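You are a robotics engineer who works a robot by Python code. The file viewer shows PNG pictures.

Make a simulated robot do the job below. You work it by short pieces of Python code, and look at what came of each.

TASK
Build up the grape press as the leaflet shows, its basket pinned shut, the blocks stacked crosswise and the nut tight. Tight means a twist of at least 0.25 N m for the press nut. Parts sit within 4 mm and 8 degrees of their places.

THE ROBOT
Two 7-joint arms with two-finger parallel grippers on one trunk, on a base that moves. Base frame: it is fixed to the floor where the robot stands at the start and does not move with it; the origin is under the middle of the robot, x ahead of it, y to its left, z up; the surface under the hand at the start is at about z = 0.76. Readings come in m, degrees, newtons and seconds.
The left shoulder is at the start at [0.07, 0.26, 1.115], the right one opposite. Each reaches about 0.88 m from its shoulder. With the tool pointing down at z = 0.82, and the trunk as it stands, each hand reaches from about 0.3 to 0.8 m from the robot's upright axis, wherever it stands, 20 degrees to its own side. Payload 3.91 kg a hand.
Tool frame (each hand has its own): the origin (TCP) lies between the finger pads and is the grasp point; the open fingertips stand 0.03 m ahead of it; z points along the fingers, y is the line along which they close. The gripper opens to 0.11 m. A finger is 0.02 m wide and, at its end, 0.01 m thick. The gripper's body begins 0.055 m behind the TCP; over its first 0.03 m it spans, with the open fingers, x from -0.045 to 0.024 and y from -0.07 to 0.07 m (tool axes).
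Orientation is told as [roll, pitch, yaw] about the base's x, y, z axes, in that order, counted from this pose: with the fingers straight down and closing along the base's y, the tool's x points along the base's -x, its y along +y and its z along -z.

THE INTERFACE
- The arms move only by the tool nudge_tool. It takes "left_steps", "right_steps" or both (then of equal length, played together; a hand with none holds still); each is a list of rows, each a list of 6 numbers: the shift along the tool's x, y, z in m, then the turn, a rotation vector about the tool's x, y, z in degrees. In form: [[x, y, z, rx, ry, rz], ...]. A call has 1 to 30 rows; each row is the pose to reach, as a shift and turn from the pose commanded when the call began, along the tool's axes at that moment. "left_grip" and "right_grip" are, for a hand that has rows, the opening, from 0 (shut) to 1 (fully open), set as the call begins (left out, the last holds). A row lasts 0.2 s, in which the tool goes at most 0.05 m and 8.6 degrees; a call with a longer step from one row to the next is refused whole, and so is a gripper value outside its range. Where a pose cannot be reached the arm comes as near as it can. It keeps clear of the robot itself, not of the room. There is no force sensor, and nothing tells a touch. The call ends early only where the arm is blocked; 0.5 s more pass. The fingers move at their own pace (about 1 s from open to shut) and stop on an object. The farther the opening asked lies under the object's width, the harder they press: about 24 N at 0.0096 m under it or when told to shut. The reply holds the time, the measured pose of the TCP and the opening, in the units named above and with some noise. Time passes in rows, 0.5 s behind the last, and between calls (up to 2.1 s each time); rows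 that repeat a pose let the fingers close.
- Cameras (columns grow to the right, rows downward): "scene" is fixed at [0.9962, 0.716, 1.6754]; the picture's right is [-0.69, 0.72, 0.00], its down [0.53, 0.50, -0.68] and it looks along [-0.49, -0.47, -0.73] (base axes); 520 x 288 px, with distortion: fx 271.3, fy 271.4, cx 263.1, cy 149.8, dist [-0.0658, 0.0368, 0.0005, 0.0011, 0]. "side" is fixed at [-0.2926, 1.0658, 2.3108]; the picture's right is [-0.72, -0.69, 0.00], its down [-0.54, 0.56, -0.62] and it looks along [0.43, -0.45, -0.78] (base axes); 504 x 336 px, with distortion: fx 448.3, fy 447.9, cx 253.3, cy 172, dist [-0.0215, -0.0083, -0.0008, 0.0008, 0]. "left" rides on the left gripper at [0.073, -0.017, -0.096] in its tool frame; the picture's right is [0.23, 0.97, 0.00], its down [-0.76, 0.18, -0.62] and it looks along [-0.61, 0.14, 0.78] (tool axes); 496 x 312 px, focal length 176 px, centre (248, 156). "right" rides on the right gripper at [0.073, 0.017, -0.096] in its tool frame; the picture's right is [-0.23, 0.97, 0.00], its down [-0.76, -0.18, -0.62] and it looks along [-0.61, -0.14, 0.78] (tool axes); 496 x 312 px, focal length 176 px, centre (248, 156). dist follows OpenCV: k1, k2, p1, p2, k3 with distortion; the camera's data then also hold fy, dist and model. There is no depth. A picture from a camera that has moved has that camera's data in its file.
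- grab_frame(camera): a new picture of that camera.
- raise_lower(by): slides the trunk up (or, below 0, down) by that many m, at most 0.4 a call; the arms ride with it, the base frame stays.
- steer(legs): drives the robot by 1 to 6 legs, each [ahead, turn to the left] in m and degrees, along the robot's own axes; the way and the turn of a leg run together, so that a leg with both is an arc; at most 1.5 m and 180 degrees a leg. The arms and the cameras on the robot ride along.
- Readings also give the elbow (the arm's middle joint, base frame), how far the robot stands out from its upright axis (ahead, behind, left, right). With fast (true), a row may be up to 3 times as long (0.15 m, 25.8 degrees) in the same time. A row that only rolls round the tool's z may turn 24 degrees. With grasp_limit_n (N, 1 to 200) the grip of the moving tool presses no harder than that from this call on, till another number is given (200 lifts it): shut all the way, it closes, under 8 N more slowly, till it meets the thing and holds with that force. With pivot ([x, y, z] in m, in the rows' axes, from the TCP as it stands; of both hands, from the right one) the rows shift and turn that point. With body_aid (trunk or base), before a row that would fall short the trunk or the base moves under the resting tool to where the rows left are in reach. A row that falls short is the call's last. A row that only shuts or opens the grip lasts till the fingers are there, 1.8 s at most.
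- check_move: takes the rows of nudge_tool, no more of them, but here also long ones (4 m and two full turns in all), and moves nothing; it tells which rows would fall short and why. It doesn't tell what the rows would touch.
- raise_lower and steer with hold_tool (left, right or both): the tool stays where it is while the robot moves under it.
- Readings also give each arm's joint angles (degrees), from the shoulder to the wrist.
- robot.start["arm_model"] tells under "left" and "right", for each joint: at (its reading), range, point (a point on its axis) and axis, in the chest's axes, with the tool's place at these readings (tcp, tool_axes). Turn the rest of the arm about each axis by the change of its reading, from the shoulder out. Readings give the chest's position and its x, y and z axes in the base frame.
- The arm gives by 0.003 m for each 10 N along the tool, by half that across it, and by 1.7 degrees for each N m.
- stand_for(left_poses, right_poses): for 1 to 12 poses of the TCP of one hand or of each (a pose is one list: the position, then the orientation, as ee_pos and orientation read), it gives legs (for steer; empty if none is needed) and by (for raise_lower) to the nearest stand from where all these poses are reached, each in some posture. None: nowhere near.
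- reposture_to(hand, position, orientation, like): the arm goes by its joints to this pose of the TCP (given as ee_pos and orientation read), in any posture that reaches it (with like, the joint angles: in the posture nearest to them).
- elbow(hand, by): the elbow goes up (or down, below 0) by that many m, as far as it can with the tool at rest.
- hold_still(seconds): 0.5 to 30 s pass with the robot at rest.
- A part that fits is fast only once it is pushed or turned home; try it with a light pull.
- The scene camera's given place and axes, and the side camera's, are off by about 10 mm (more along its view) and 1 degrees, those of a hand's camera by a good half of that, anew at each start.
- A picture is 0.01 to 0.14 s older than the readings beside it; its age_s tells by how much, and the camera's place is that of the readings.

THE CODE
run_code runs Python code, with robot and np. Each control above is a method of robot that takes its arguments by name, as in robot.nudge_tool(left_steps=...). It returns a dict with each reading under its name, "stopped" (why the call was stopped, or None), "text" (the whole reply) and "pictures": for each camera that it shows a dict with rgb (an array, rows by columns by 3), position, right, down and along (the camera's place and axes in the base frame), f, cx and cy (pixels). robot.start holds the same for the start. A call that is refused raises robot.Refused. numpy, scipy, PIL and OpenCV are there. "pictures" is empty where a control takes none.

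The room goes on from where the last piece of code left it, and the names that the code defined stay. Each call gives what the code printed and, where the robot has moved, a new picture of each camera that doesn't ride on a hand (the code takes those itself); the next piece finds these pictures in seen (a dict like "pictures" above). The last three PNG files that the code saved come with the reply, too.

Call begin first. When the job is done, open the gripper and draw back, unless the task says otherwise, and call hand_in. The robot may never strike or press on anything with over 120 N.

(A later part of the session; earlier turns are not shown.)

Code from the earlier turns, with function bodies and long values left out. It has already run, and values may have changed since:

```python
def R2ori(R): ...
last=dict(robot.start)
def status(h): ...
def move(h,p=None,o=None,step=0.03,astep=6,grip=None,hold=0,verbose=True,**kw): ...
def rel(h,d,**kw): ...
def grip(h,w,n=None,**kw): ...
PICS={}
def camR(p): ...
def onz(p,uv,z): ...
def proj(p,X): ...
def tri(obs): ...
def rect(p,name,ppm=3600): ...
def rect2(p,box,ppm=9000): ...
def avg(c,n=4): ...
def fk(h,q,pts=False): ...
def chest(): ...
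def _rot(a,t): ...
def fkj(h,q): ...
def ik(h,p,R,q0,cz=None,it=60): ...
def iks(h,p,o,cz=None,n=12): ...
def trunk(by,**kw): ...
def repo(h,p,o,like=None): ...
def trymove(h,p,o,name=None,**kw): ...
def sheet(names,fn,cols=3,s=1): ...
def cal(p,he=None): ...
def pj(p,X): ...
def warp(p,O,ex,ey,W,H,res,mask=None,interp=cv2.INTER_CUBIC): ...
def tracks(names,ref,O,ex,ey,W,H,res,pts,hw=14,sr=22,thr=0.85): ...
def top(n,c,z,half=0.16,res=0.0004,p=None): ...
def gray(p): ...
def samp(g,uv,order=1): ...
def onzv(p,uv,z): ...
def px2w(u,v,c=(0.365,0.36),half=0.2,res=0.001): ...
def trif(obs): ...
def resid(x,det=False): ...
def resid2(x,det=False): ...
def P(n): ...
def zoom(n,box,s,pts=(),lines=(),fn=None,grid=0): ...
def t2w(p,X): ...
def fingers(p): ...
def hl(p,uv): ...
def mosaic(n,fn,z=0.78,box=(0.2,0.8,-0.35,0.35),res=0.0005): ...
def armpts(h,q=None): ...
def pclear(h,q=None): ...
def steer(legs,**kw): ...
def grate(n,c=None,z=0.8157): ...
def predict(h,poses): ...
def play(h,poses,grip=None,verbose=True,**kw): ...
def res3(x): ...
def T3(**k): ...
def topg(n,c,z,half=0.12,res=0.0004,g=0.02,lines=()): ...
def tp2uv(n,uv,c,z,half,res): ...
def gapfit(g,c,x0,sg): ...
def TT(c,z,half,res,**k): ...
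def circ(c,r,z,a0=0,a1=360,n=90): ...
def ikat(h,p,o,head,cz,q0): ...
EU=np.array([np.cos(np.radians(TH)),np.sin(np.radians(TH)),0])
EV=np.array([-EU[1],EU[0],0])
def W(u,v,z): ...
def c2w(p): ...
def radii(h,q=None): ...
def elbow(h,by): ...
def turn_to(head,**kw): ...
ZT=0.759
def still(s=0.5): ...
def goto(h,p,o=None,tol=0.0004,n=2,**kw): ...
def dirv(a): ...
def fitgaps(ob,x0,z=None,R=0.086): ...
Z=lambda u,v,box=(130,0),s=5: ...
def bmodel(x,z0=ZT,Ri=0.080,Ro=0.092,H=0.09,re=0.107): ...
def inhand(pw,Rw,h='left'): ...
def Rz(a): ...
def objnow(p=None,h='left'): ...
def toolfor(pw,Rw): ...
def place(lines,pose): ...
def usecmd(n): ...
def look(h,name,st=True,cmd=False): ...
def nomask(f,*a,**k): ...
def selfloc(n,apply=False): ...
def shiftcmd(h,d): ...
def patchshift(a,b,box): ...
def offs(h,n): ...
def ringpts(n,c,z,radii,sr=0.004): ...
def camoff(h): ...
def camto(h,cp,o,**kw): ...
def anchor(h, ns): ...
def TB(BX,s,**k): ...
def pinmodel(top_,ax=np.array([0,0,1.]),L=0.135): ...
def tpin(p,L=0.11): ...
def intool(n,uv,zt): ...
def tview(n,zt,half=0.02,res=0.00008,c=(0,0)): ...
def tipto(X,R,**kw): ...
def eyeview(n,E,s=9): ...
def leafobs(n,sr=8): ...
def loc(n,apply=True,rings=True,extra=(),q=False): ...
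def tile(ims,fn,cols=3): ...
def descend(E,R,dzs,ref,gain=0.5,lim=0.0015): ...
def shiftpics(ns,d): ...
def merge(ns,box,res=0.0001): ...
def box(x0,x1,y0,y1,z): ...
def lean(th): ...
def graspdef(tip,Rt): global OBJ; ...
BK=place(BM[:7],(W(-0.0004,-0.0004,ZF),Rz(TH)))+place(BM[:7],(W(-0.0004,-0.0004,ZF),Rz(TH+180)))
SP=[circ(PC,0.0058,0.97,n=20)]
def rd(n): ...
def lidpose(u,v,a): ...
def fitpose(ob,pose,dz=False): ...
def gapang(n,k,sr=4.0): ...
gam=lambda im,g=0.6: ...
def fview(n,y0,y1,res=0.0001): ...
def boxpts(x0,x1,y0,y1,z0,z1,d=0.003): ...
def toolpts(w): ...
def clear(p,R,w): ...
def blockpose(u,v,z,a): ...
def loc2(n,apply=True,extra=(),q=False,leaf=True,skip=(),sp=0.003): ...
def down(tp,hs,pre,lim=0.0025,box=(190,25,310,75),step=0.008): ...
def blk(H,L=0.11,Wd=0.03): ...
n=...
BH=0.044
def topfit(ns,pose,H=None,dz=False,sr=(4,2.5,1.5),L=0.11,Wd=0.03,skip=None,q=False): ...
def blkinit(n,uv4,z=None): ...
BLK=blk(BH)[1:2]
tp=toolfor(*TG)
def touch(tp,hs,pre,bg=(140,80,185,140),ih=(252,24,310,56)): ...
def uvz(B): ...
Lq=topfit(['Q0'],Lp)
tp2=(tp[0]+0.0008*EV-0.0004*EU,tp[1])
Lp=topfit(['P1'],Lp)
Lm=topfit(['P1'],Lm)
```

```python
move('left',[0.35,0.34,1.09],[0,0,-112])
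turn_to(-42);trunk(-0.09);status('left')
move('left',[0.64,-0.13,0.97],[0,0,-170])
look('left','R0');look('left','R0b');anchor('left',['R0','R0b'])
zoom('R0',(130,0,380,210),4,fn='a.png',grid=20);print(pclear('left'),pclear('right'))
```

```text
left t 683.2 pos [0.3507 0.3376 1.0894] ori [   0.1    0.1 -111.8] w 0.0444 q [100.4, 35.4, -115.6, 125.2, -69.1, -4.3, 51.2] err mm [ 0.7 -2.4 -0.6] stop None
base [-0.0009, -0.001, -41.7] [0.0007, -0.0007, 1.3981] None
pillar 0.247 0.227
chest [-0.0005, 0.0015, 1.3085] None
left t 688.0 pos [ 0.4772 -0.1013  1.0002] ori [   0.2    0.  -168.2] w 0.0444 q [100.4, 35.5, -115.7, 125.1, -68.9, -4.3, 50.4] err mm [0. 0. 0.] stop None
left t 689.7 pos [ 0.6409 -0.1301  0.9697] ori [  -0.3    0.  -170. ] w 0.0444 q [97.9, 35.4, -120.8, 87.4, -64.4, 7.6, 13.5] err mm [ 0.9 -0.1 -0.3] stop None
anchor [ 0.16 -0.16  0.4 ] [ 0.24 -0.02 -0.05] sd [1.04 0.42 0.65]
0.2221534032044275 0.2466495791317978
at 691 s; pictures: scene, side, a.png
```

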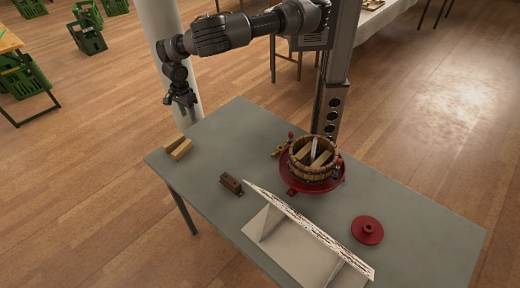

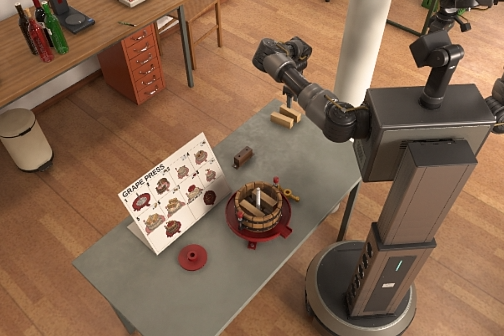

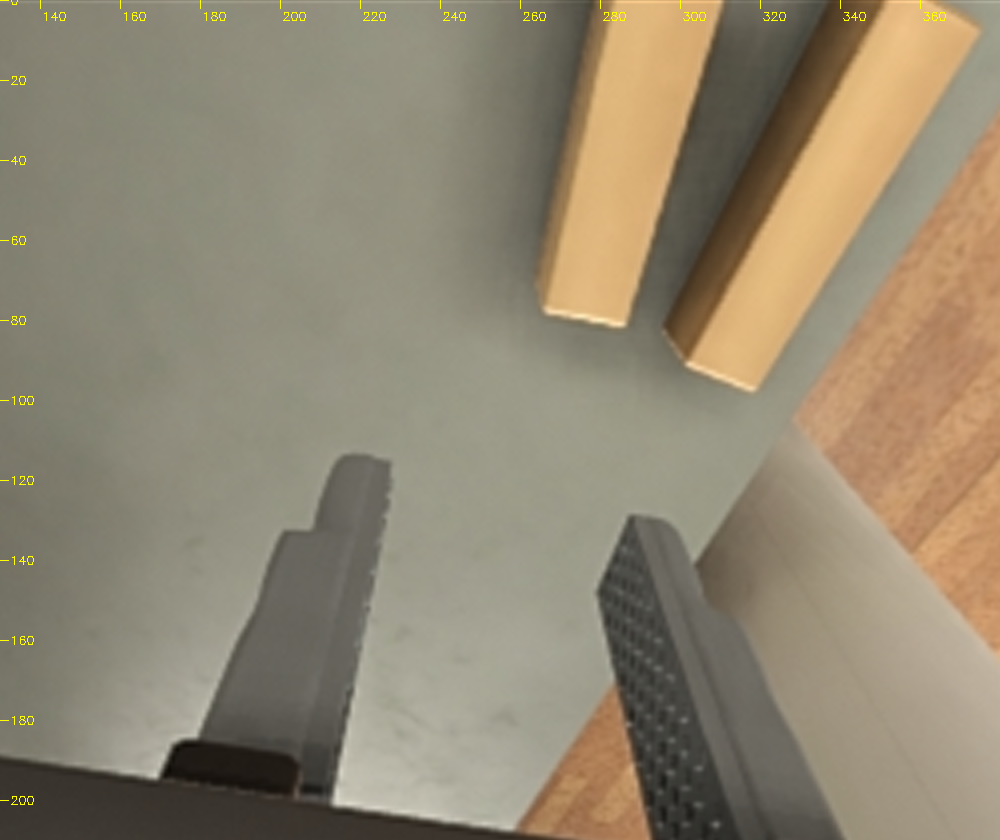

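```python
def blkfrom(n,e1,e2,far):
    X=onzv(P(n),np.array([e1,e2,far],float),ZT+BH);m=(X[0]+X[1])/2;d=X[2]-X[1];d/=np.linalg.norm(d);c=m+0.055*d;a=np.degrees(np.arctan2(d[1],d[0]));print(c,a,np.linalg.norm(X[0]-X[1]))
    return np.r_[c[:2],ZT],Rz(a+180)
B3=blkfrom('R0',(266,78),(286.5,81.5),(311,0));B4=blkfrom('R0',(301,91),(319,98),(375,7))
move('left',[0.695,-0.135,0.92],[0,5,-170]);look('left','R1',cmd=True)
B3=topfit(['R0','R1'],B3);B4=topfit(['R0','R1'],B4)
ang=lambda B: np.degrees(np.arctan2(B[1][1,0],B[1][0,0]))
print(B3[0],ang(B3),B4[0],ang(B4))
zoom('R1',(130,0,380,210),4,fn='a.png',lines=place(blk(BH),B3)+place(blk(BH),B4));
```

```text
[ 0.7094 -0.1465  0.803 ] 13.307192685952034 0.02919010699569114
[ 0.7123 -0.2105  0.803 ] 3.9156810242888627 0.030141026128585546
left t 692.5 pos [ 0.6947 -0.1361  0.9209] ori [   0.1    5.1 -170. ] w 0.0444 q [91.8, 31.4, -123.7, 72.6, -59.1, 5.7, 5.3] err mm [-0.3 -1.1  0.9] stop None
d [0.34 1.06 0.31 0.  ] n 67 {('R0', 0): 0.78, ('R0', 1): -0.77, ('R0', 2): -0.19, ('R1', 0): -0.06, ('R1', 1): -0.07, ('R1', 2): 0.52, ('R1', 3): -0.22}
d [-0.38 -0.1  -0.44  0.  ] n 69 {('R0', 0): 0.7, ('R0', 1): -0.1, ('R0', 2): -0.05, ('R0', 3): 1.19, ('R1', 0): -0.1, ('R1', 1): -1.2, ('R1', 2): 0.79, ('R1', 3): -0.25}
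[ 0.7098 -0.1455  0.759 ] -166.38735326531912 [ 0.7119 -0.2106  0.759 ] -176.5224250362931
at 693 s; pictures: scene, side, a.png
```

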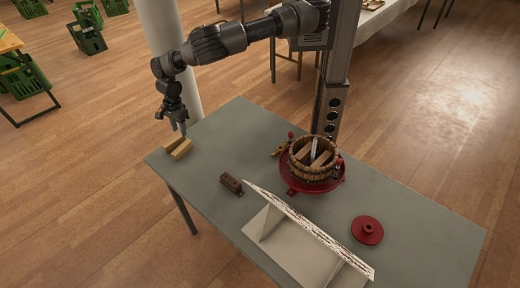

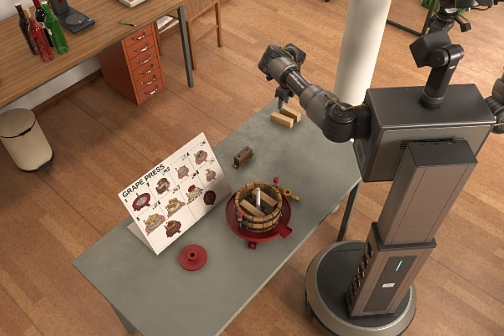

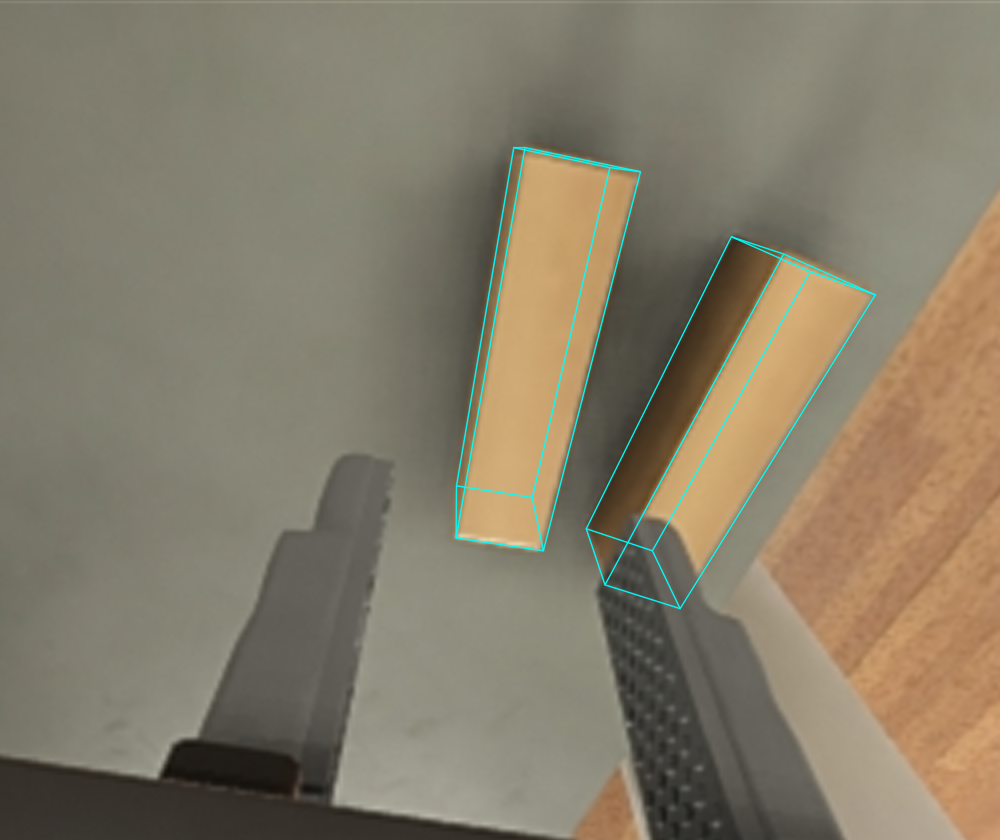

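```python
B3=(B3[0],Rz(180)@B3[1]);B4=(B4[0],Rz(180)@B4[1])
graspdef([-0.021,0,BH-0.015],lean(0))
for u,a in[(0.039,90),(0.039,-90),(-0.039,90),(-0.039,-90)]:
    t=toolfor(*blockpose(u,0,0.877,a));print(u,a,t[0],R2ori(t[1]).round(),clear(*t,0.036))
tp=toolfor(*B3);print(tp[0],R2ori(tp[1]))
move('left',tp[0]+[0,0,0.06],tp[1]);look('left','R2',cmd=True)
move('left',tp[0]+[0,0,0.025],tp[1],step=0.012);look('left','R3',cmd=True)
print(rd('R2')*1000,rd('R3')*1000)
B3b=topfit(['R1','R2','R3'],B3,dz=True);B3c=topfit(['R3'],B3b)
tile([zoom(n,(130,0,380,210),3.5,lines=place(blk(BH),B3c)) for n in ['R2','R3']],'a.png',2)
```

```text
0.039 90 [0.4421 0.3192 0.936 ] [  0.   0. -87.] {'fing-sp': np.float64(4.5), 'fing-wall': np.float64(8.7)}
0.039 -90 [0.4398 0.3611 0.936 ] [ 0.  0. 93.] {'fing-sp': np.float64(4.5), 'fing-wall': np.float64(8.1)}
-0.039 90 [0.3642 0.3149 0.936 ] [  0.   0. -87.] {'fing-sp': np.float64(4.5), 'fing-wall': np.float64(8.7)}
-0.039 -90 [0.3619 0.3568 0.936 ] [ 0.  0. 93.] {'fing-sp': np.float64(4.5), 'fing-wall': np.float64(8.1)}
[ 0.6894 -0.1504  0.818 ] [   0.        0.     -166.3874]
left t 694.0 pos [ 0.6871 -0.1518  0.879 ] ori [   0.     0.  -166.3] w 0.0444 q [85.5, 27.1, -122.6, 61.4, -57.2, 12.1, 4.6] err mm [-2.3 -1.4  1. ] stop None
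left t 695.5 pos [ 0.6872 -0.1523  0.8421] ori [  -0.1    0.  -166.3] w 0.0444 q [81.1, 24.9, -123.2, 55.5, -54.3, 12.7, 2.7] err mm [-2.2 -1.9 -0.9] stop None
[-1.9718 -1.3854  0.4   ] [-2.5718 -1.5354 -0.5   ]
d [ 0.28  1.16 -0.55  0.6 ] n 117 {('R1', 0): -0.21, ('R1', 1): 0.46, ('R1', 2): 0.82, ('R1', 3): -0.21, ('R2', 0): 0.06, ('R2', 1): -0.09, ('R2', 2): -0.63, ('R2', 3): 0.29, ('R3', 0): 0.02, ('R3', 1): -0.04, ('R3', 2): -1.28, ('R3', 3): -0.02}
d [-0.04  0.2  -0.22  0.  ] n 37 {('R3', 0): -0.22, ('R3', 1): -0.05, ('R3', 2): -1.01, ('R3', 3): -0.01}
at 696 s; pictures: scene, side, a.png
```

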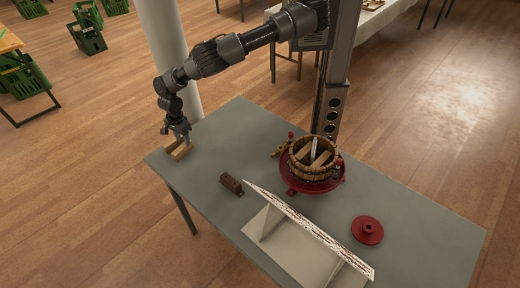

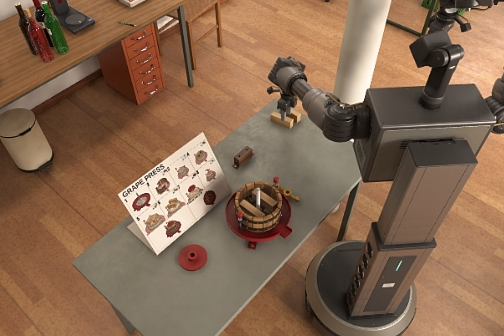

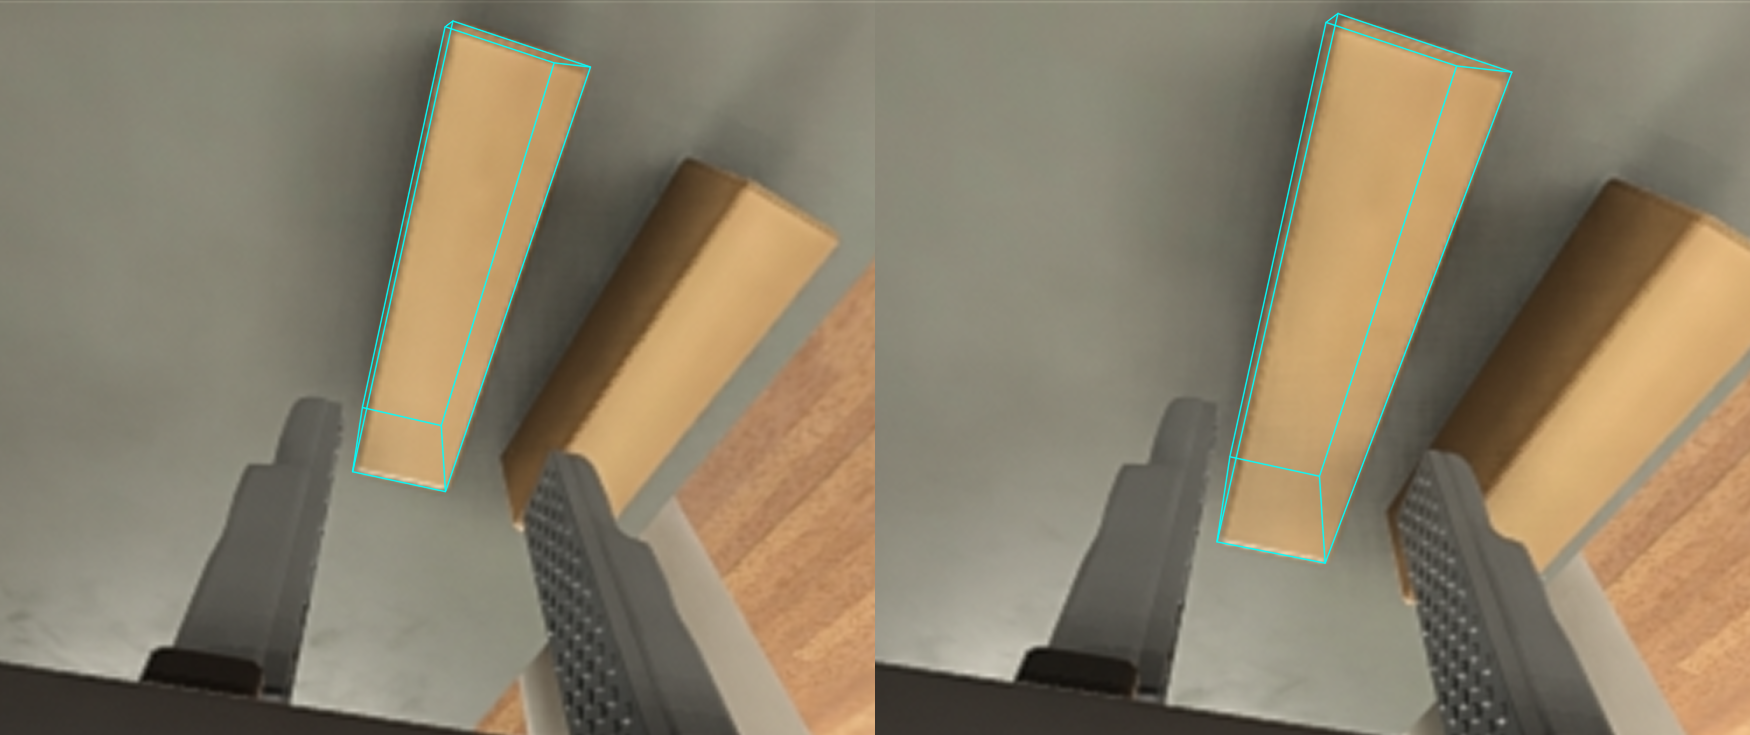

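```python
tp=toolfor(B3c[0]-[0,0,0.0003],B3c[1])
move('left',tp[0],tp[1],step=0.008);look('left','R4',cmd=True)
grip('left',0.0,n=35);look('left','R5',cmd=True)
rel('left',[0,0,0.02],step=0.008);rel('left',[0,0,0.10]);look('left','R6',cmd=True)
print(patchshift('R4','R5',(252,3,325,35)),patchshift('R5','R6',(252,3,325,35)))
tile([zoom(n,(130,0,380,210),3.5,lines=place(BLK,objnow(PICS[n]))) for n in ['R5','R6']],'a.png',2)
```

```text
left t 697.2 pos [ 0.6886 -0.1499  0.8185] ori [   0.1   -0.1 -167.3] w 0.0444 q [78.2, 23.4, -123.9, 51.4, -52.1, 13.7, 0.5] err mm [-0.9 -1.1  0.2] stop None
left t 698.7 pos [ 0.689  -0.1503  0.8185] ori [   0.1   -0.1 -167.3] w 0.0294 q [78.1, 23.2, -124.0, 51.0, -52.1, 13.9, 0.4] err mm [-0.5 -1.5  0.2] stop None
left t 700.2 pos [ 0.6887 -0.1487  0.8385] ori [   0.1   -0.1 -167.3] w 0.0293 q [80.5, 25.0, -123.0, 55.0, -54.0, 12.7, 1.3] err mm [-0.8  0.1  0.2] stop None
left t 701.5 pos [ 0.6883 -0.1504  0.9375] ori [   0.1   -0.1 -167.3] w 0.0293 q [92.1, 29.9, -121.1, 68.0, -62.4, 12.6, 5.1] err mm [-1.2 -1.6 -0.8] stop None
Traceback (most recent call last):
  File "code121", line 5, in <module>
    print(patchshift('R4','R5',(252,3,325,35)),patchshift('R5','R6',(252,3,325,35)))
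          ~~~~~~~~~~^^^^^^^^^^^^^^^^^^^^^^^^^^
  File "code44", line 6, in patchshift
    c=cv2.matchTemplate(B[y0-8:y1+8,x0-8:x1+8],A[y0:y1,x0:x1],cv2.TM_CCOEFF_NORMED);j,i=np.unravel_index(c.argmax(),c.shape)
cv2.error: OpenCV(4.12.0) /io/opencv/modules/imgproc/src/templmatch.cpp:1179: error: (-215:Assertion failed) _img.size().height <= _templ.size().height && _img.size().width <= _templ.size().width in function 'matchTemplate'
at 702 s; pictures: scene, side
```

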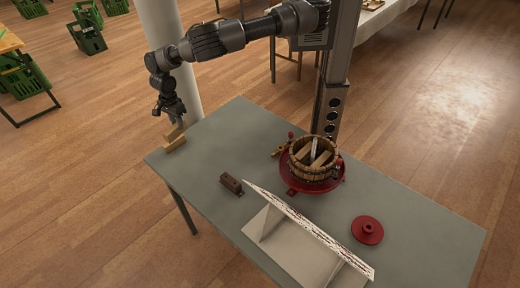

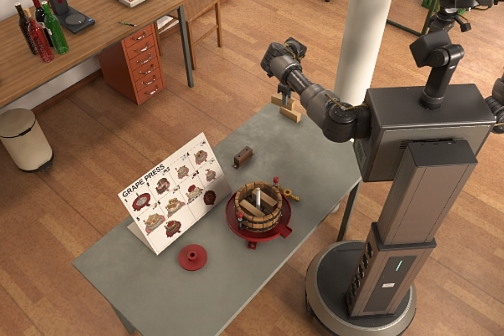

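```python
tile([zoom(n,(130,0,380,210),3.5,lines=place(BLK,objnow(PICS[n]))) for n in ['R5','R6']],'a.png',2)
```

```text
at 702 s; pictures: a.png
```

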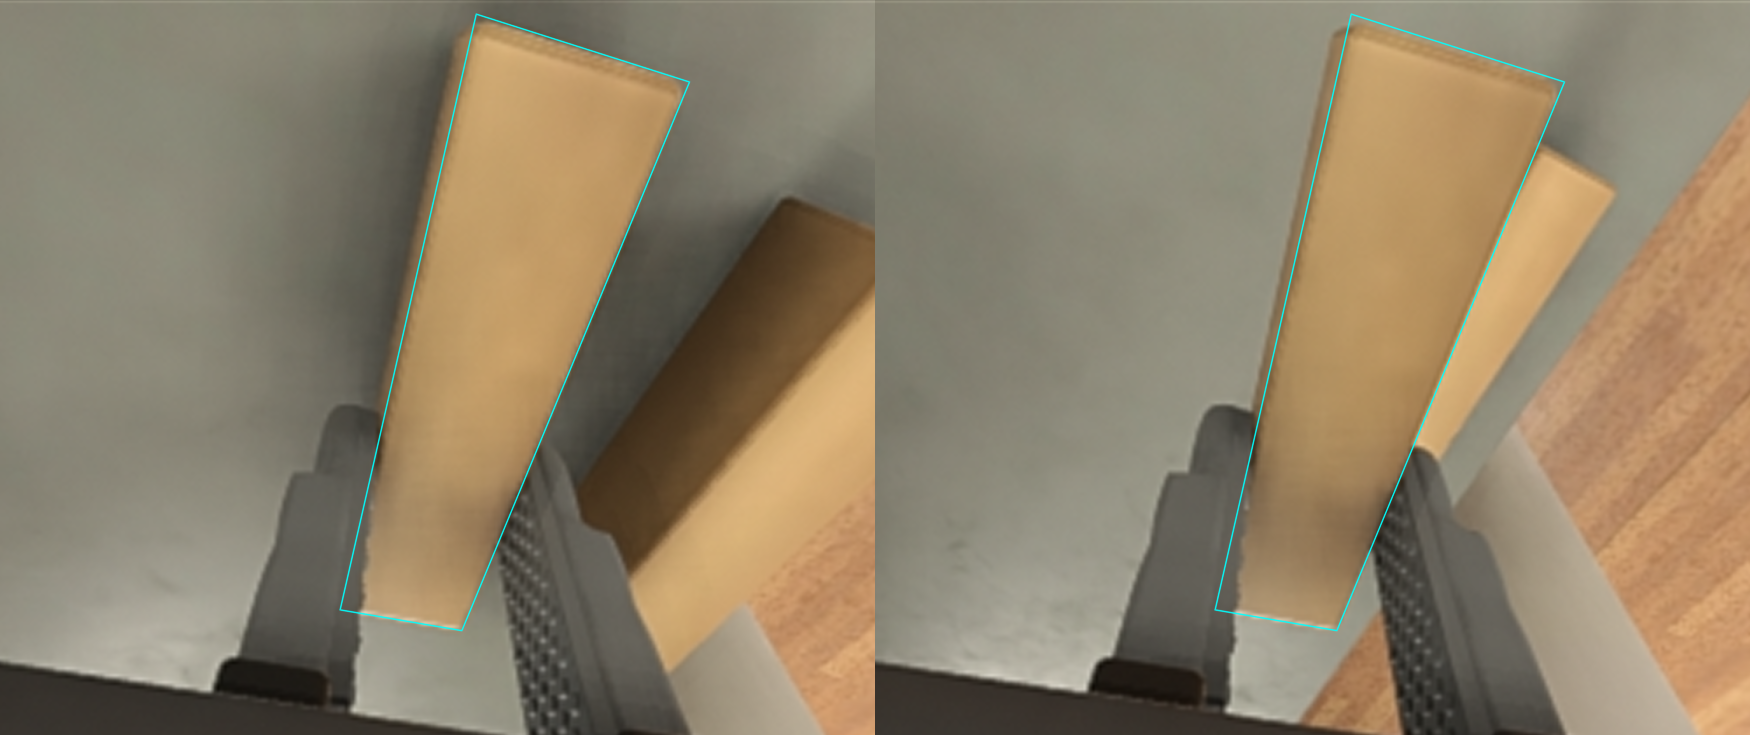

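```python
move('left',[0.48,-0.09,1.0],[0,0,-160])
trunk(0.09);turn_to(14)
TG=blockpose(-0.0385,0.0,0.877,90);tp=toolfor(*TG);print(tp[0],R2ori(tp[1]),clear(*tp,0.036))
move('left',tp[0]+[0,0,0.15],tp[1])
look('left','S0');look('left','S0b');anchor('left',['S0','S0b'])
x=loc2('S0',apply=False)
move('left',tp[0]+[0,0,0.105],tp[1],step=0.02);look('left','S1',cmd=True);x=loc2('S1',apply=False)
LOW=place(BLK,Lp)+place(BLK,Lm)
tile([zoom(n,(150,0,400,210),3.5,lines=BK+SP+LOW+place(BLK,objnow(PICS[n]))) for n in ('S0','S1')],'a.png',2)
```

```text
left t 704.1 pos [ 0.477  -0.0903  1.0002] ori [   0.5   -0.1 -160. ] w 0.0293 q [98.8, 37.8, -113.3, 126.6, -71.1, -5.2, 58.2] err mm [-3.  -0.3  0.2] stop None
chest [0.0017, -0.0, 1.3978] None
base [-0.0009, -0.0025, 14.2] [0.0015, -0.0001, 1.3979] None
pillar 0.183 0.694
[0.3647 0.3149 0.936 ] [  0.    0.  -86.8] {'fing-sp': np.float64(4.3), 'fing-wall': np.float64(9.1)}
left t 709.9 pos [0.3661 0.3142 1.085 ] ori [  0.2   0.  -86.9] w 0.0293 q [97.6, 31.7, -112.2, 122.6, -71.3, -4.3, 77.9] err mm [ 1.4 -0.7 -1. ] stop None
anchor [ 1.15 -0.55 -0.75] [-0.05 -0.03 -0.1 ] sd [0.22 0.05 0.6 ]
S0 true-assumed mm [-0.41  0.04 -0.71] deg [0.01 0.13 0.07] n 18 gaps [1, 2, 3, 4, 5, 6, 9, 10, 11, 12] [ 0.   0.  -0.2 -0.3 -0.1  0.1 -0.  -0.  -0.1 -0. ]
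left t 712.7 pos [0.3644 0.3168 1.0405] ori [ -0.1   0.  -86.9] w 0.0293 q [91.8, 31.6, -113.9, 118.9, -69.0, -9.5, 74.2] err mm [-0.3  1.9 -0.5] stop None
S1 true-assumed mm [-1.74  1.92 -0.09] deg [-0.04  0.08 -0.01] n 15 gaps [2, 3, 4, 5, 6, 10, 11, 12] [ 0.1 -0.1 -0.2  0.   0.1  0.  -0.1  0. ]
at 713 s; pictures: scene, side, a.png
```

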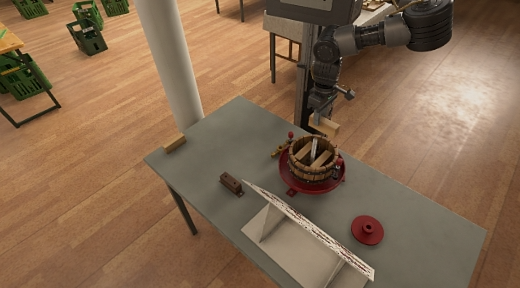

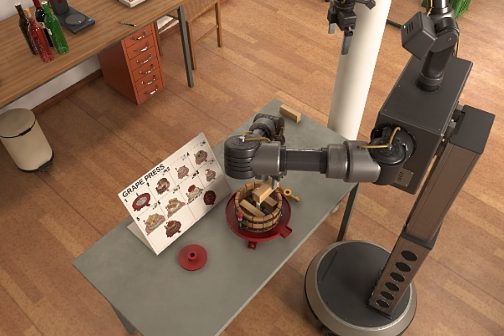

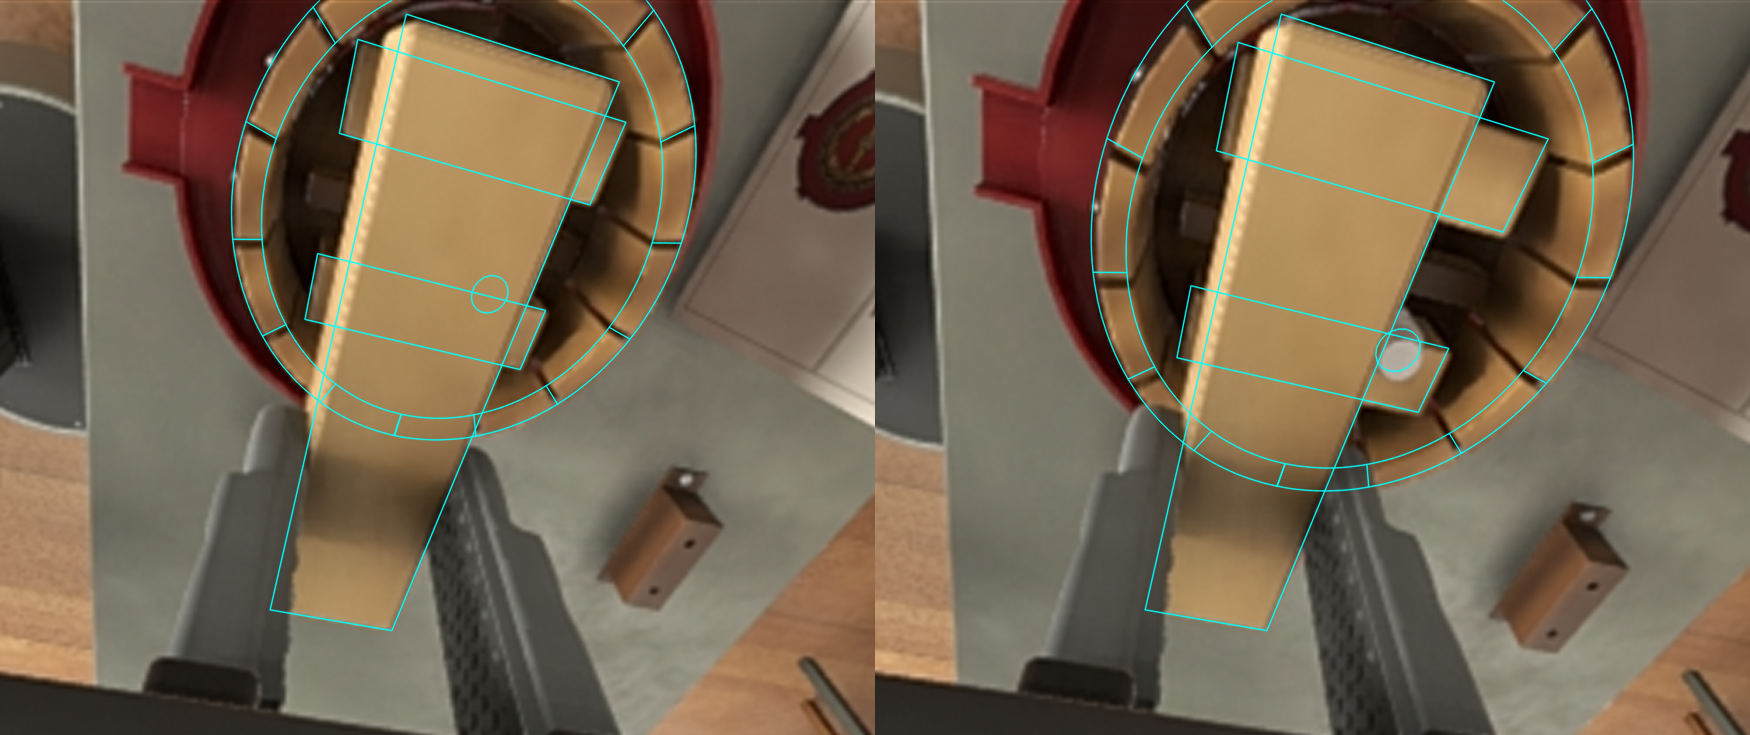

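```python
shiftcmd('left',np.array([-0.0015,0.0017,0.0]))
move('left',tp[0]+[0,0,0.06],tp[1],step=0.015);look('left','S2',cmd=True);x=loc2('S2',apply=False)
move('left',tp[0]+[0,0,0.028],tp[1],step=0.008);look('left','S3',cmd=True);x=loc2('S3',apply=False)
print(rd('S2')*1000,rd('S3')*1000)
tile([zoom(n,(150,0,400,210),3.5,lines=BK+SP+LOW+place(BLK,objnow(PICS[n]))) for n in ('S2','S3')],'a.png',2)
```

```text
left t 714.4 pos [0.3644 0.3157 0.9959] ori [ -0.1   0.  -86.9] w 0.0293 q [86.8, 30.3, -116.2, 114.1, -65.3, -13.5, 70.4] err mm [-0.3  0.8 -0.1] stop None
S2 true-assumed mm [ 0.66  0.74 -0.99] deg [-0.37 -0.01  0.17] n 8 gaps [3, 4, 5, 10, 11] [-0.2 -0.3  0.  -0.2 -0. ]
left t 716.1 pos [0.3649 0.314  0.9638] ori [  0.    0.  -86.9] w 0.0293 q [82.7, 29.6, -116.9, 110.2, -63.0, -16.1, 67.2] err mm [ 0.2 -0.9 -0.2] stop None
S3 true-assumed mm [0.47 0.13 0.14] deg [0.04 0.   0.33] n 0 gaps [3, 4, 5, 10, 11] [-0.1  0.   0.  -0.2  0.1]
[-0.7997  1.148  -0.05  ] [ 0.1503 -0.352   0.15  ]
at 717 s; pictures: scene, side, a.png
```

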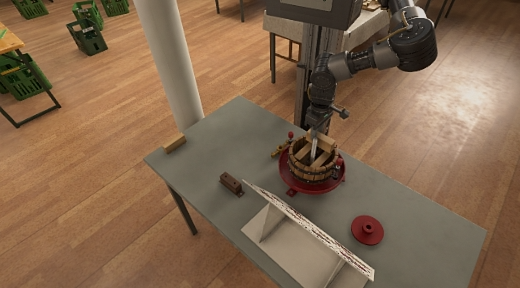

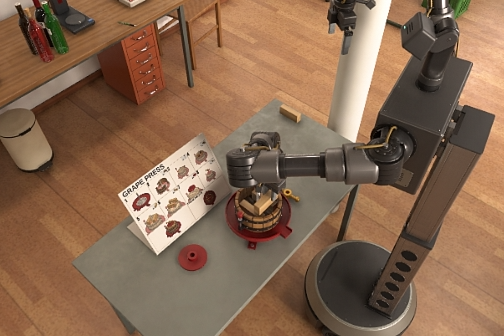

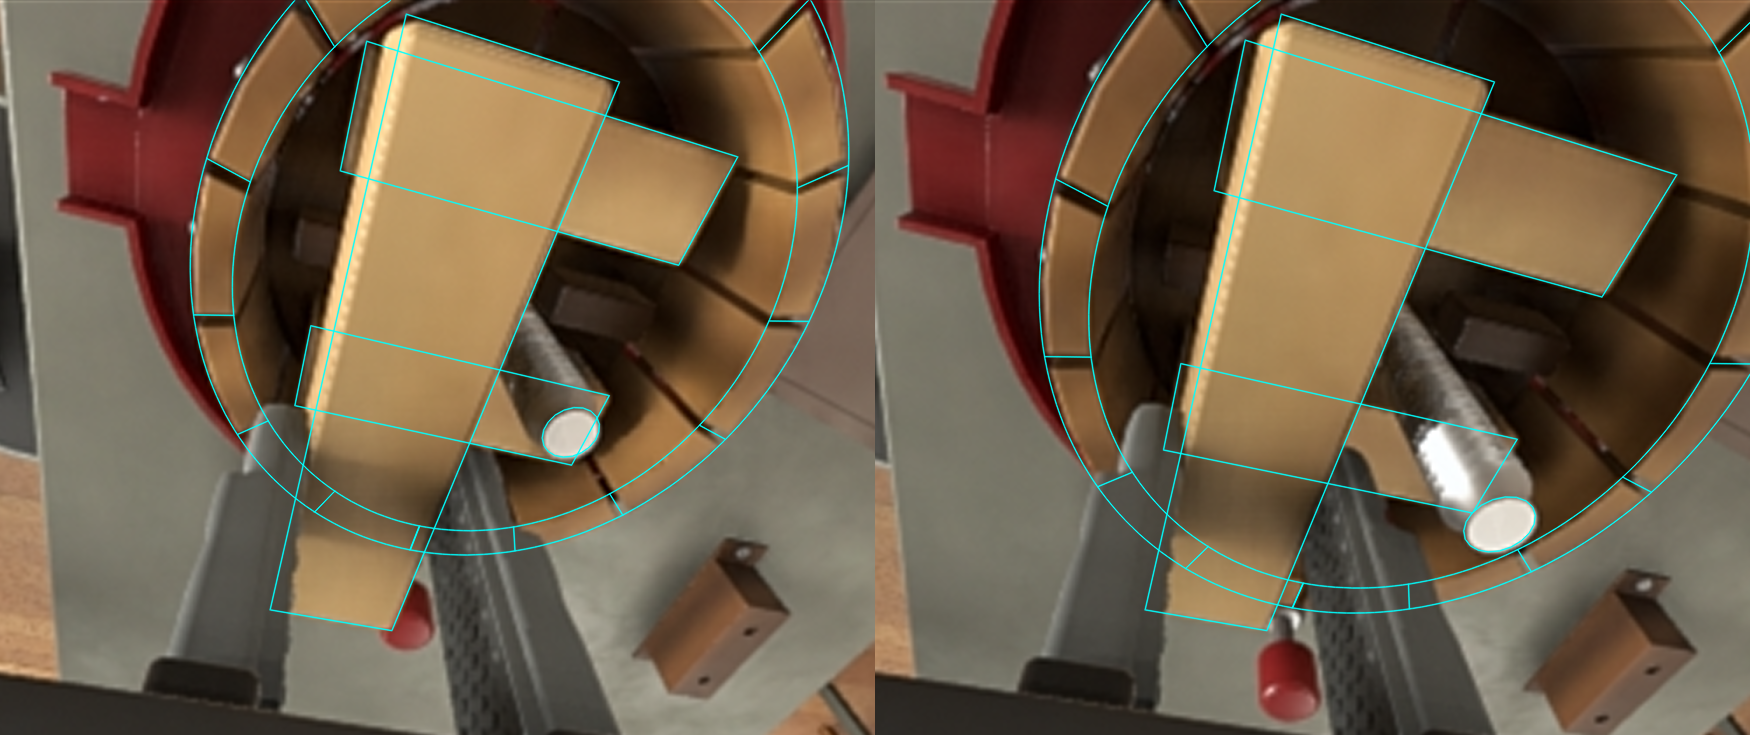

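```python
TG=blockpose(-0.0385,-0.0004,0.877,90);tp=toolfor(*TG)
h=touch(tp,[0.026,0.020,0.014,0.008,0.004,0.002,0.0,-0.002,-0.004],'T',bg=(160,12,215,75),ih=(250,9,330,40));print(h)
zoom(n:=[k for k in PICS if k[0]=='T' and k[1:].isdigit()][-1],(150,0,400,210),4,lines=BK+SP+LOW+place(BLK,objnow(PICS[n])),fn='a.png');print(n)
```

```text
T1 0.02 rd [-0.4 -0.1  0.5] bg [-2.28  1.01  0.97] px/mm 0.42 inhand [-0.02  0.03  1.  ]
T2 0.014 rd [-0.6  0.6  0.9] bg [-1.35  0.67  0.97] px/mm 0.25 inhand [0.1  0.02 1.  ]
T3 0.008 rd [-0.2  0.1  0.1] bg [-2.23  1.1   0.97] px/mm 0.41 inhand [0.26 0.06 0.99]
T4 0.004 rd [-0.   0.1 -0.5] bg [-1.49  0.53  0.97] px/mm 0.40 inhand [0.39 0.02 0.98]
T5 0.002 rd [0.1 0.3 0.7] bg [-0.93  0.61  0.98] px/mm 0.56 inhand [0.42 0.05 0.98]
T6 0.0 rd [-0.4  1.5  2.1] bg [0.18 1.6  0.98] px/mm 0.81 inhand [0.74 0.21 0.98]
T7 -0.002 rd [-0.3  1.5  4.1] bg [-0.02 -0.1   1.  ] px/mm 0.05 inhand [0.71 0.13 0.98]
-0.002
T7
at 726 s; pictures: scene, side, a.png
```

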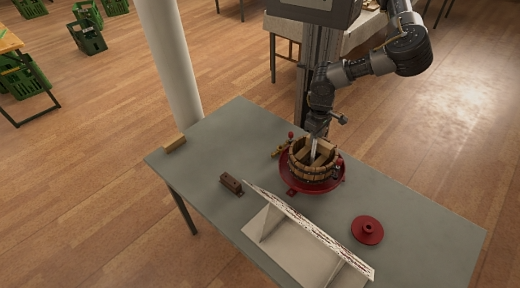

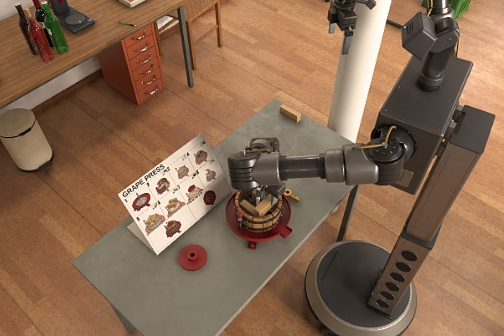

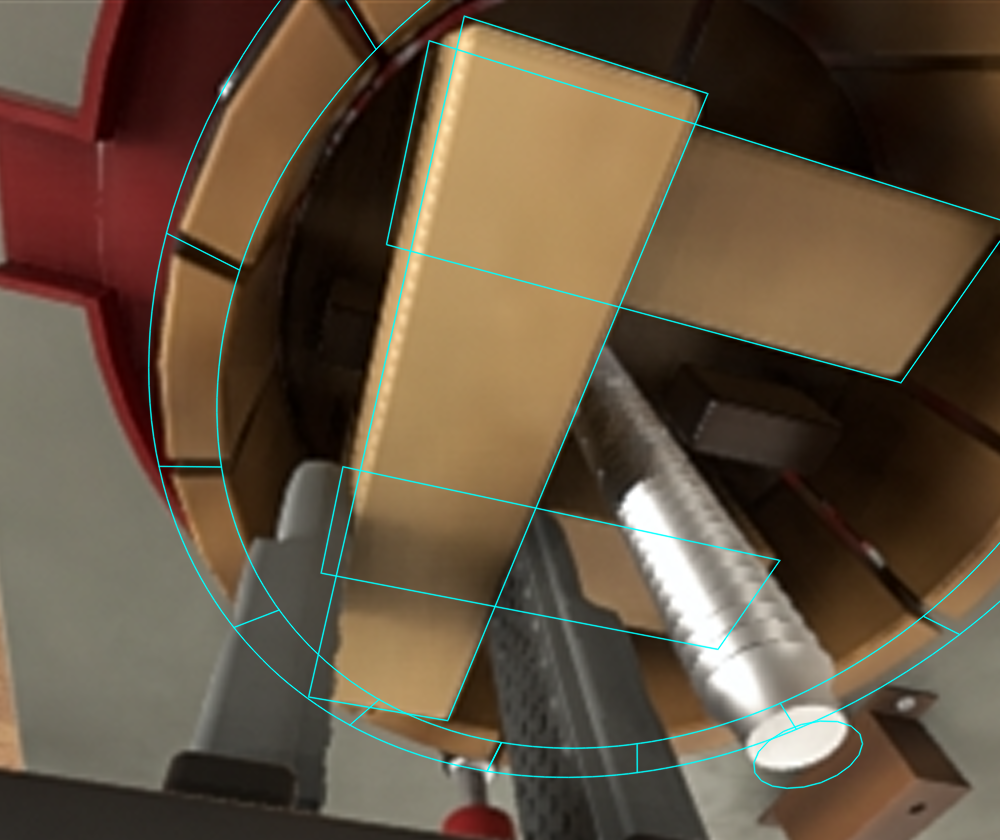

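```python
move('left',tp[0]+[0,0,0.001],tp[1],verbose=False)
grip('left',0.036)
move('left',tp[0]+[0,0,0.022],tp[1],step=0.005,verbose=False);look('left','T8',cmd=True)
move('left',tp[0]+[0,0,0.09],tp[1],step=0.015)
move('left',[0.385,0.335,1.05],[0,14,-86.8],grip=0.9);look('left','P2',cmd=True);loc2('P2',leaf=False)
Um=topfit(['P2'],blockpose(-0.0385,0,0.878,90));print(uvz(Um))
zoom('P2',(130,0,380,210),4,lines=BK+SP+LOW+place(BLK,Um),fn='a.png');
```

```text
left t 727.1 pos [0.3657 0.3156 0.9377] ori [ -0.1   0.  -86.9] w 0.0363 q [79.9, 28.8, -118.4, 106.6, -60.1, -17.5, 64.4] err mm [0.9 1.1 0.7] stop None
left t 730.5 pos [0.3642 0.3147 1.0274] ori [  0.    0.  -86.9] w 0.0363 q [90.8, 30.8, -114.9, 117.8, -67.8, -10.6, 73.8] err mm [-0.6  0.2  1.4] stop None
left t 731.5 pos [0.3833 0.3361 1.0506] ori [  0.   13.9 -86.9] w 0.0986 q [98.3, 20.2, -123.5, 114.4, -72.5, -7.3, 80.9] err mm [-1.7  1.1  0.6] stop None
P2 true-assumed mm [-0.06 -0.61 -0.2 ] deg [ 0.05  0.21 -0.11] n 0 gaps [0, 1, 2, 3, 4, 5, 6, 7, 8, 9, 10, 11, 12, 13] [ 0.4  0.1  0.1 -0.2 -0.3 -0.1  0.1  0.6  0.2  0.  -0.1 -0.3 -0.4  0.3]
d [-0.67 -0.22  0.12  0.  ] n 40 {('P2', 0): -0.15, ('P2', 1): 0.09, ('P2', 2): -0.05, ('P2', 3): 0.11}
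(array([-39.2,  -0.2, 878. ]), np.float64(90.1))
at 732 s; pictures: scene, side, a.png
```

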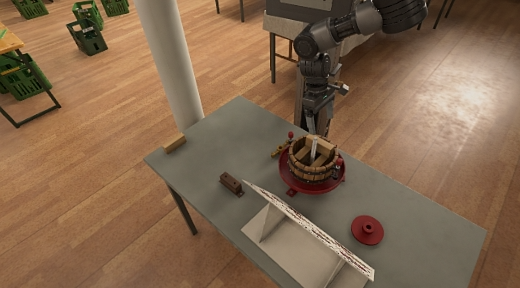

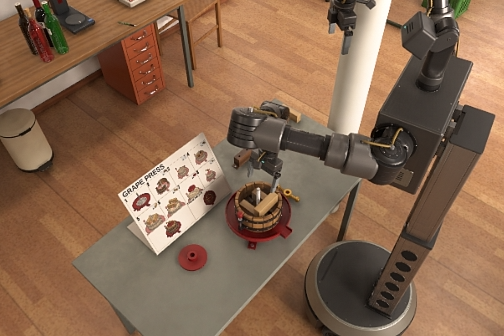

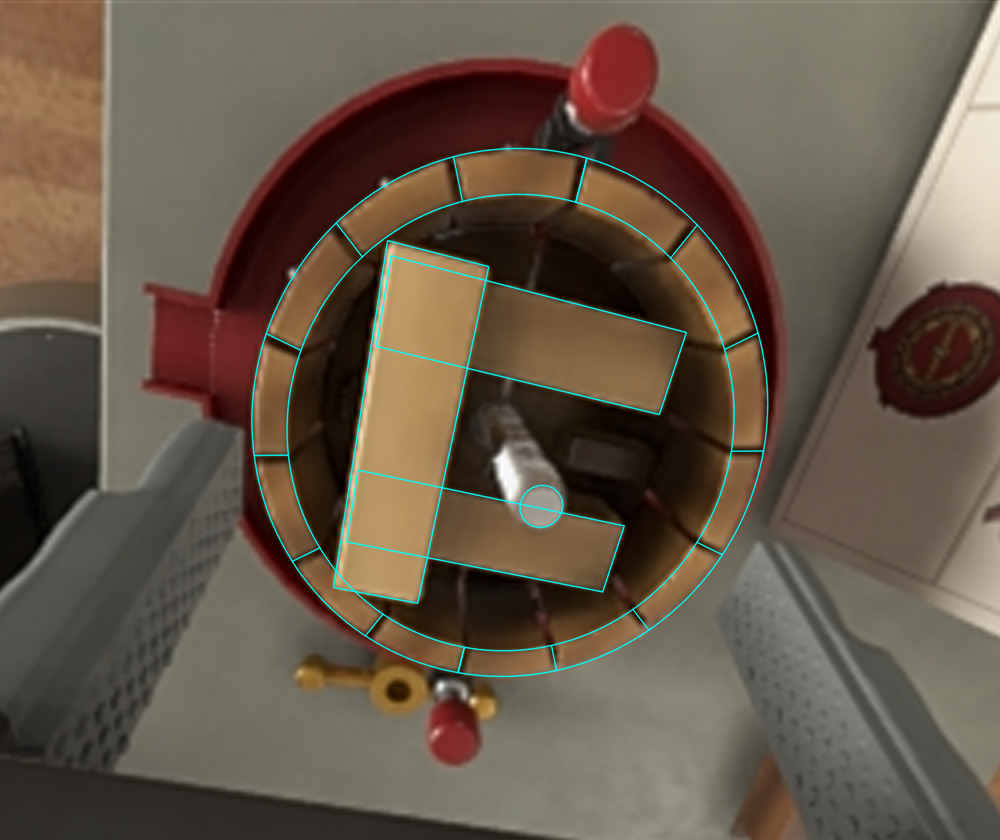

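```python
move('left',[0.35,0.34,1.09],[0,0,-112],grip=0.05/0.11)
turn_to(-45);trunk(-0.09);status('left')
move('left',[0.60,-0.15,0.98],[0,0,-173])
move('left',[0.695,-0.205,0.93],[0,3,-176.5])
look('left','U0');look('left','U0b');anchor('left',['U0','U0b'])
B4=topfit(['U0'],B4,sr=(7,4,2.5,1.5));print(B4[0],ang(B4))
zoom('U0',(130,0,380,210),4,fn='a.png',lines=place(blk(BH),B4));print(pclear('left'),pclear('right'))
```

```text
left t 733.5 pos [0.3491 0.34   1.0904] ori [   0.     0.1 -112.1] w 0.0502 q [103.3, 34.5, -120.8, 125.6, -64.9, -4.1, 51.0] err mm [-0.9  0.   0.4] stop None
base [-0.0006, -0.0007, -44.9] [0.0017, 0.0001, 1.3993] None
pillar 0.264 0.205
chest [0.0003, 0.0007, 1.3121] None
left t 738.4 pos [ 0.4716 -0.1233  1.0023] ori [  -0.1    0.3 -171. ] w 0.0502 q [103.2, 34.5, -120.9, 125.5, -64.8, -4.2, 51.0] err mm [0. 0. 0.] stop None
left t 740.6 pos [ 0.599  -0.1509  0.9766] ori [   0.    -0.1 -173. ] w 0.0502 q [99.9, 37.0, -122.9, 97.1, -62.4, 4.7, 20.7] err mm [-1.  -0.9 -3.4] stop None
left t 742.3 pos [ 0.6941 -0.2061  0.9281] ori [   0.     2.6 -176.6] w 0.0502 q [91.0, 25.0, -125.9, 60.9, -58.6, 14.6, -1.3] err mm [-0.9 -1.1 -1.9] stop None
anchor [-0.51 -0.74 -2.28] [ 0.03  0.43 -0.06] sd [0.07 0.56 0.04]
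d [-0.23 -0.12 -0.16  0.  ] n 40 {('U0', 0): 0.31, ('U0', 1): -0.09, ('U0', 2): 0.3, ('U0', 3): -0.25}
[ 0.7117 -0.2107  0.759 ] 3.322109826192232
0.17165525174840318 0.26420924622508707
at 743 s; pictures: scene, side, a.png
```

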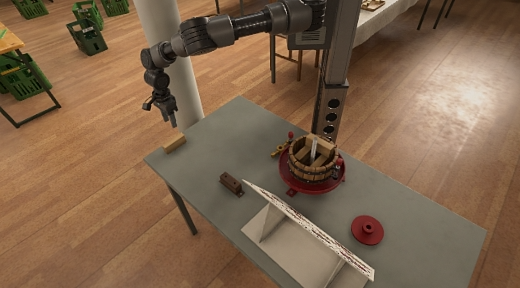

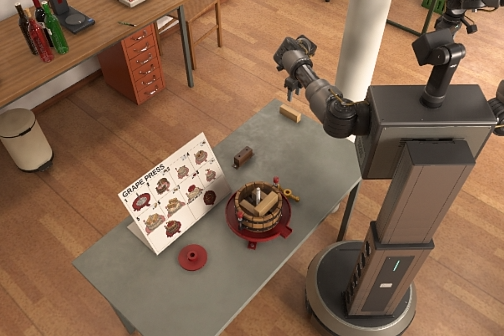

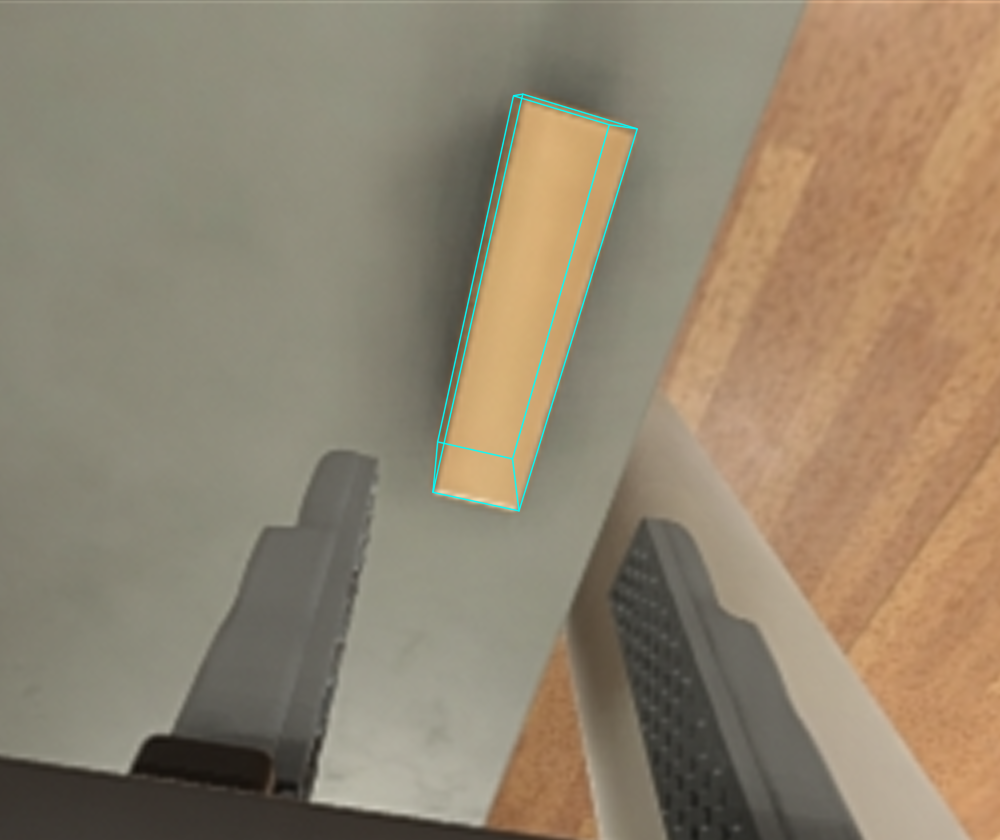

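```python
tp=toolfor(*B4)
move('left',tp[0]+[0,0,0.06],tp[1]);look('left','U2',cmd=True)
move('left',tp[0]+[0,0,0.025],tp[1],step=0.012);look('left','U3',cmd=True)
B4b=topfit(['U0','U2','U3'],B4,dz=True);B4c=topfit(['U3'],B4b)
assert np.linalg.norm(B4c[0]-B4[0])<0.004
tp=toolfor(B4c[0]-[0,0,0.0003],B4c[1])
move('left',tp[0],tp[1],step=0.008);look('left','U4',cmd=True)
grip('left',0.0,n=35);look('left','U5',cmd=True)
rel('left',[0,0,0.02],step=0.008);rel('left',[0,0,0.10]);look('left','U6',cmd=True)
tile([zoom(n,(130,0,380,210),3.5,lines=place(BLK,objnow(PICS[n]))) for n in ['U4','U6']],'a.png',2)
```

```text
left t 744.1 pos [ 0.6903 -0.2127  0.8764] ori [  -0.1    0.3 -176.5] w 0.0502 q [83.7, 21.5, -124.2, 50.2, -57.0, 17.2, -6.0] err mm [-0.5 -0.7 -1.6] stop None
left t 745.7 pos [ 0.6919 -0.2133  0.842 ] ori [  -0.1    0.4 -176.5] w 0.0502 q [79.3, 18.7, -125.5, 43.2, -54.2, 19.0, -7.7] err mm [ 1.1 -1.3 -1. ] stop None
d [-0.75  0.09 -0.11 -1.16] n 113 {('U0', 0): 0.03, ('U0', 1): -1.06, ('U0', 2): 0.55, ('U0', 3): -0.09, ('U2', 0): 0.17, ('U2', 1): -0.23, ('U2', 2): 0.18, ('U2', 3): -1.32, ('U3', 0): 0.36, ('U3', 1): 0.1, ('U3', 2): 0.63, ('U3', 3): -1.38}
d [-0.09  0.24 -0.48  0.  ] n 32 {('U3', 0): 0.09, ('U3', 1): -0.06, ('U3', 2): 0.55, ('U3', 3): -1.39}
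left t 747.4 pos [ 0.6903 -0.2122  0.8159] ori [  -0.1    0.3 -177.1] w 0.0502 q [75.6, 15.9, -127.3, 36.4, -51.8, 21.6, -9.3] err mm [ 0.4 -0.8 -0.6] stop None
left t 749.0 pos [ 0.6906 -0.2122  0.8164] ori [  -0.1    0.4 -176.9] w 0.0292 q [75.6, 15.9, -127.4, 36.3, -51.9, 21.7, -9.3] err mm [ 0.7 -0.8 -0.1] stop None
left t 750.4 pos [ 0.6914 -0.2113  0.8354] ori [  -0.1    0.5 -177.1] w 0.0292 q [78.4, 18.3, -125.5, 41.8, -53.9, 19.2, -8.6] err mm [ 1.5  0.1 -1.1] stop None
left t 751.7 pos [ 0.6896 -0.211   0.937 ] ori [   0.     0.5 -177.1] w 0.0292 q [89.9, 25.1, -120.7, 58.2, -63.2, 15.3, -5.3] err mm [-0.3  0.4  0.5] stop None
at 752 s; pictures: scene, side, a.png
```

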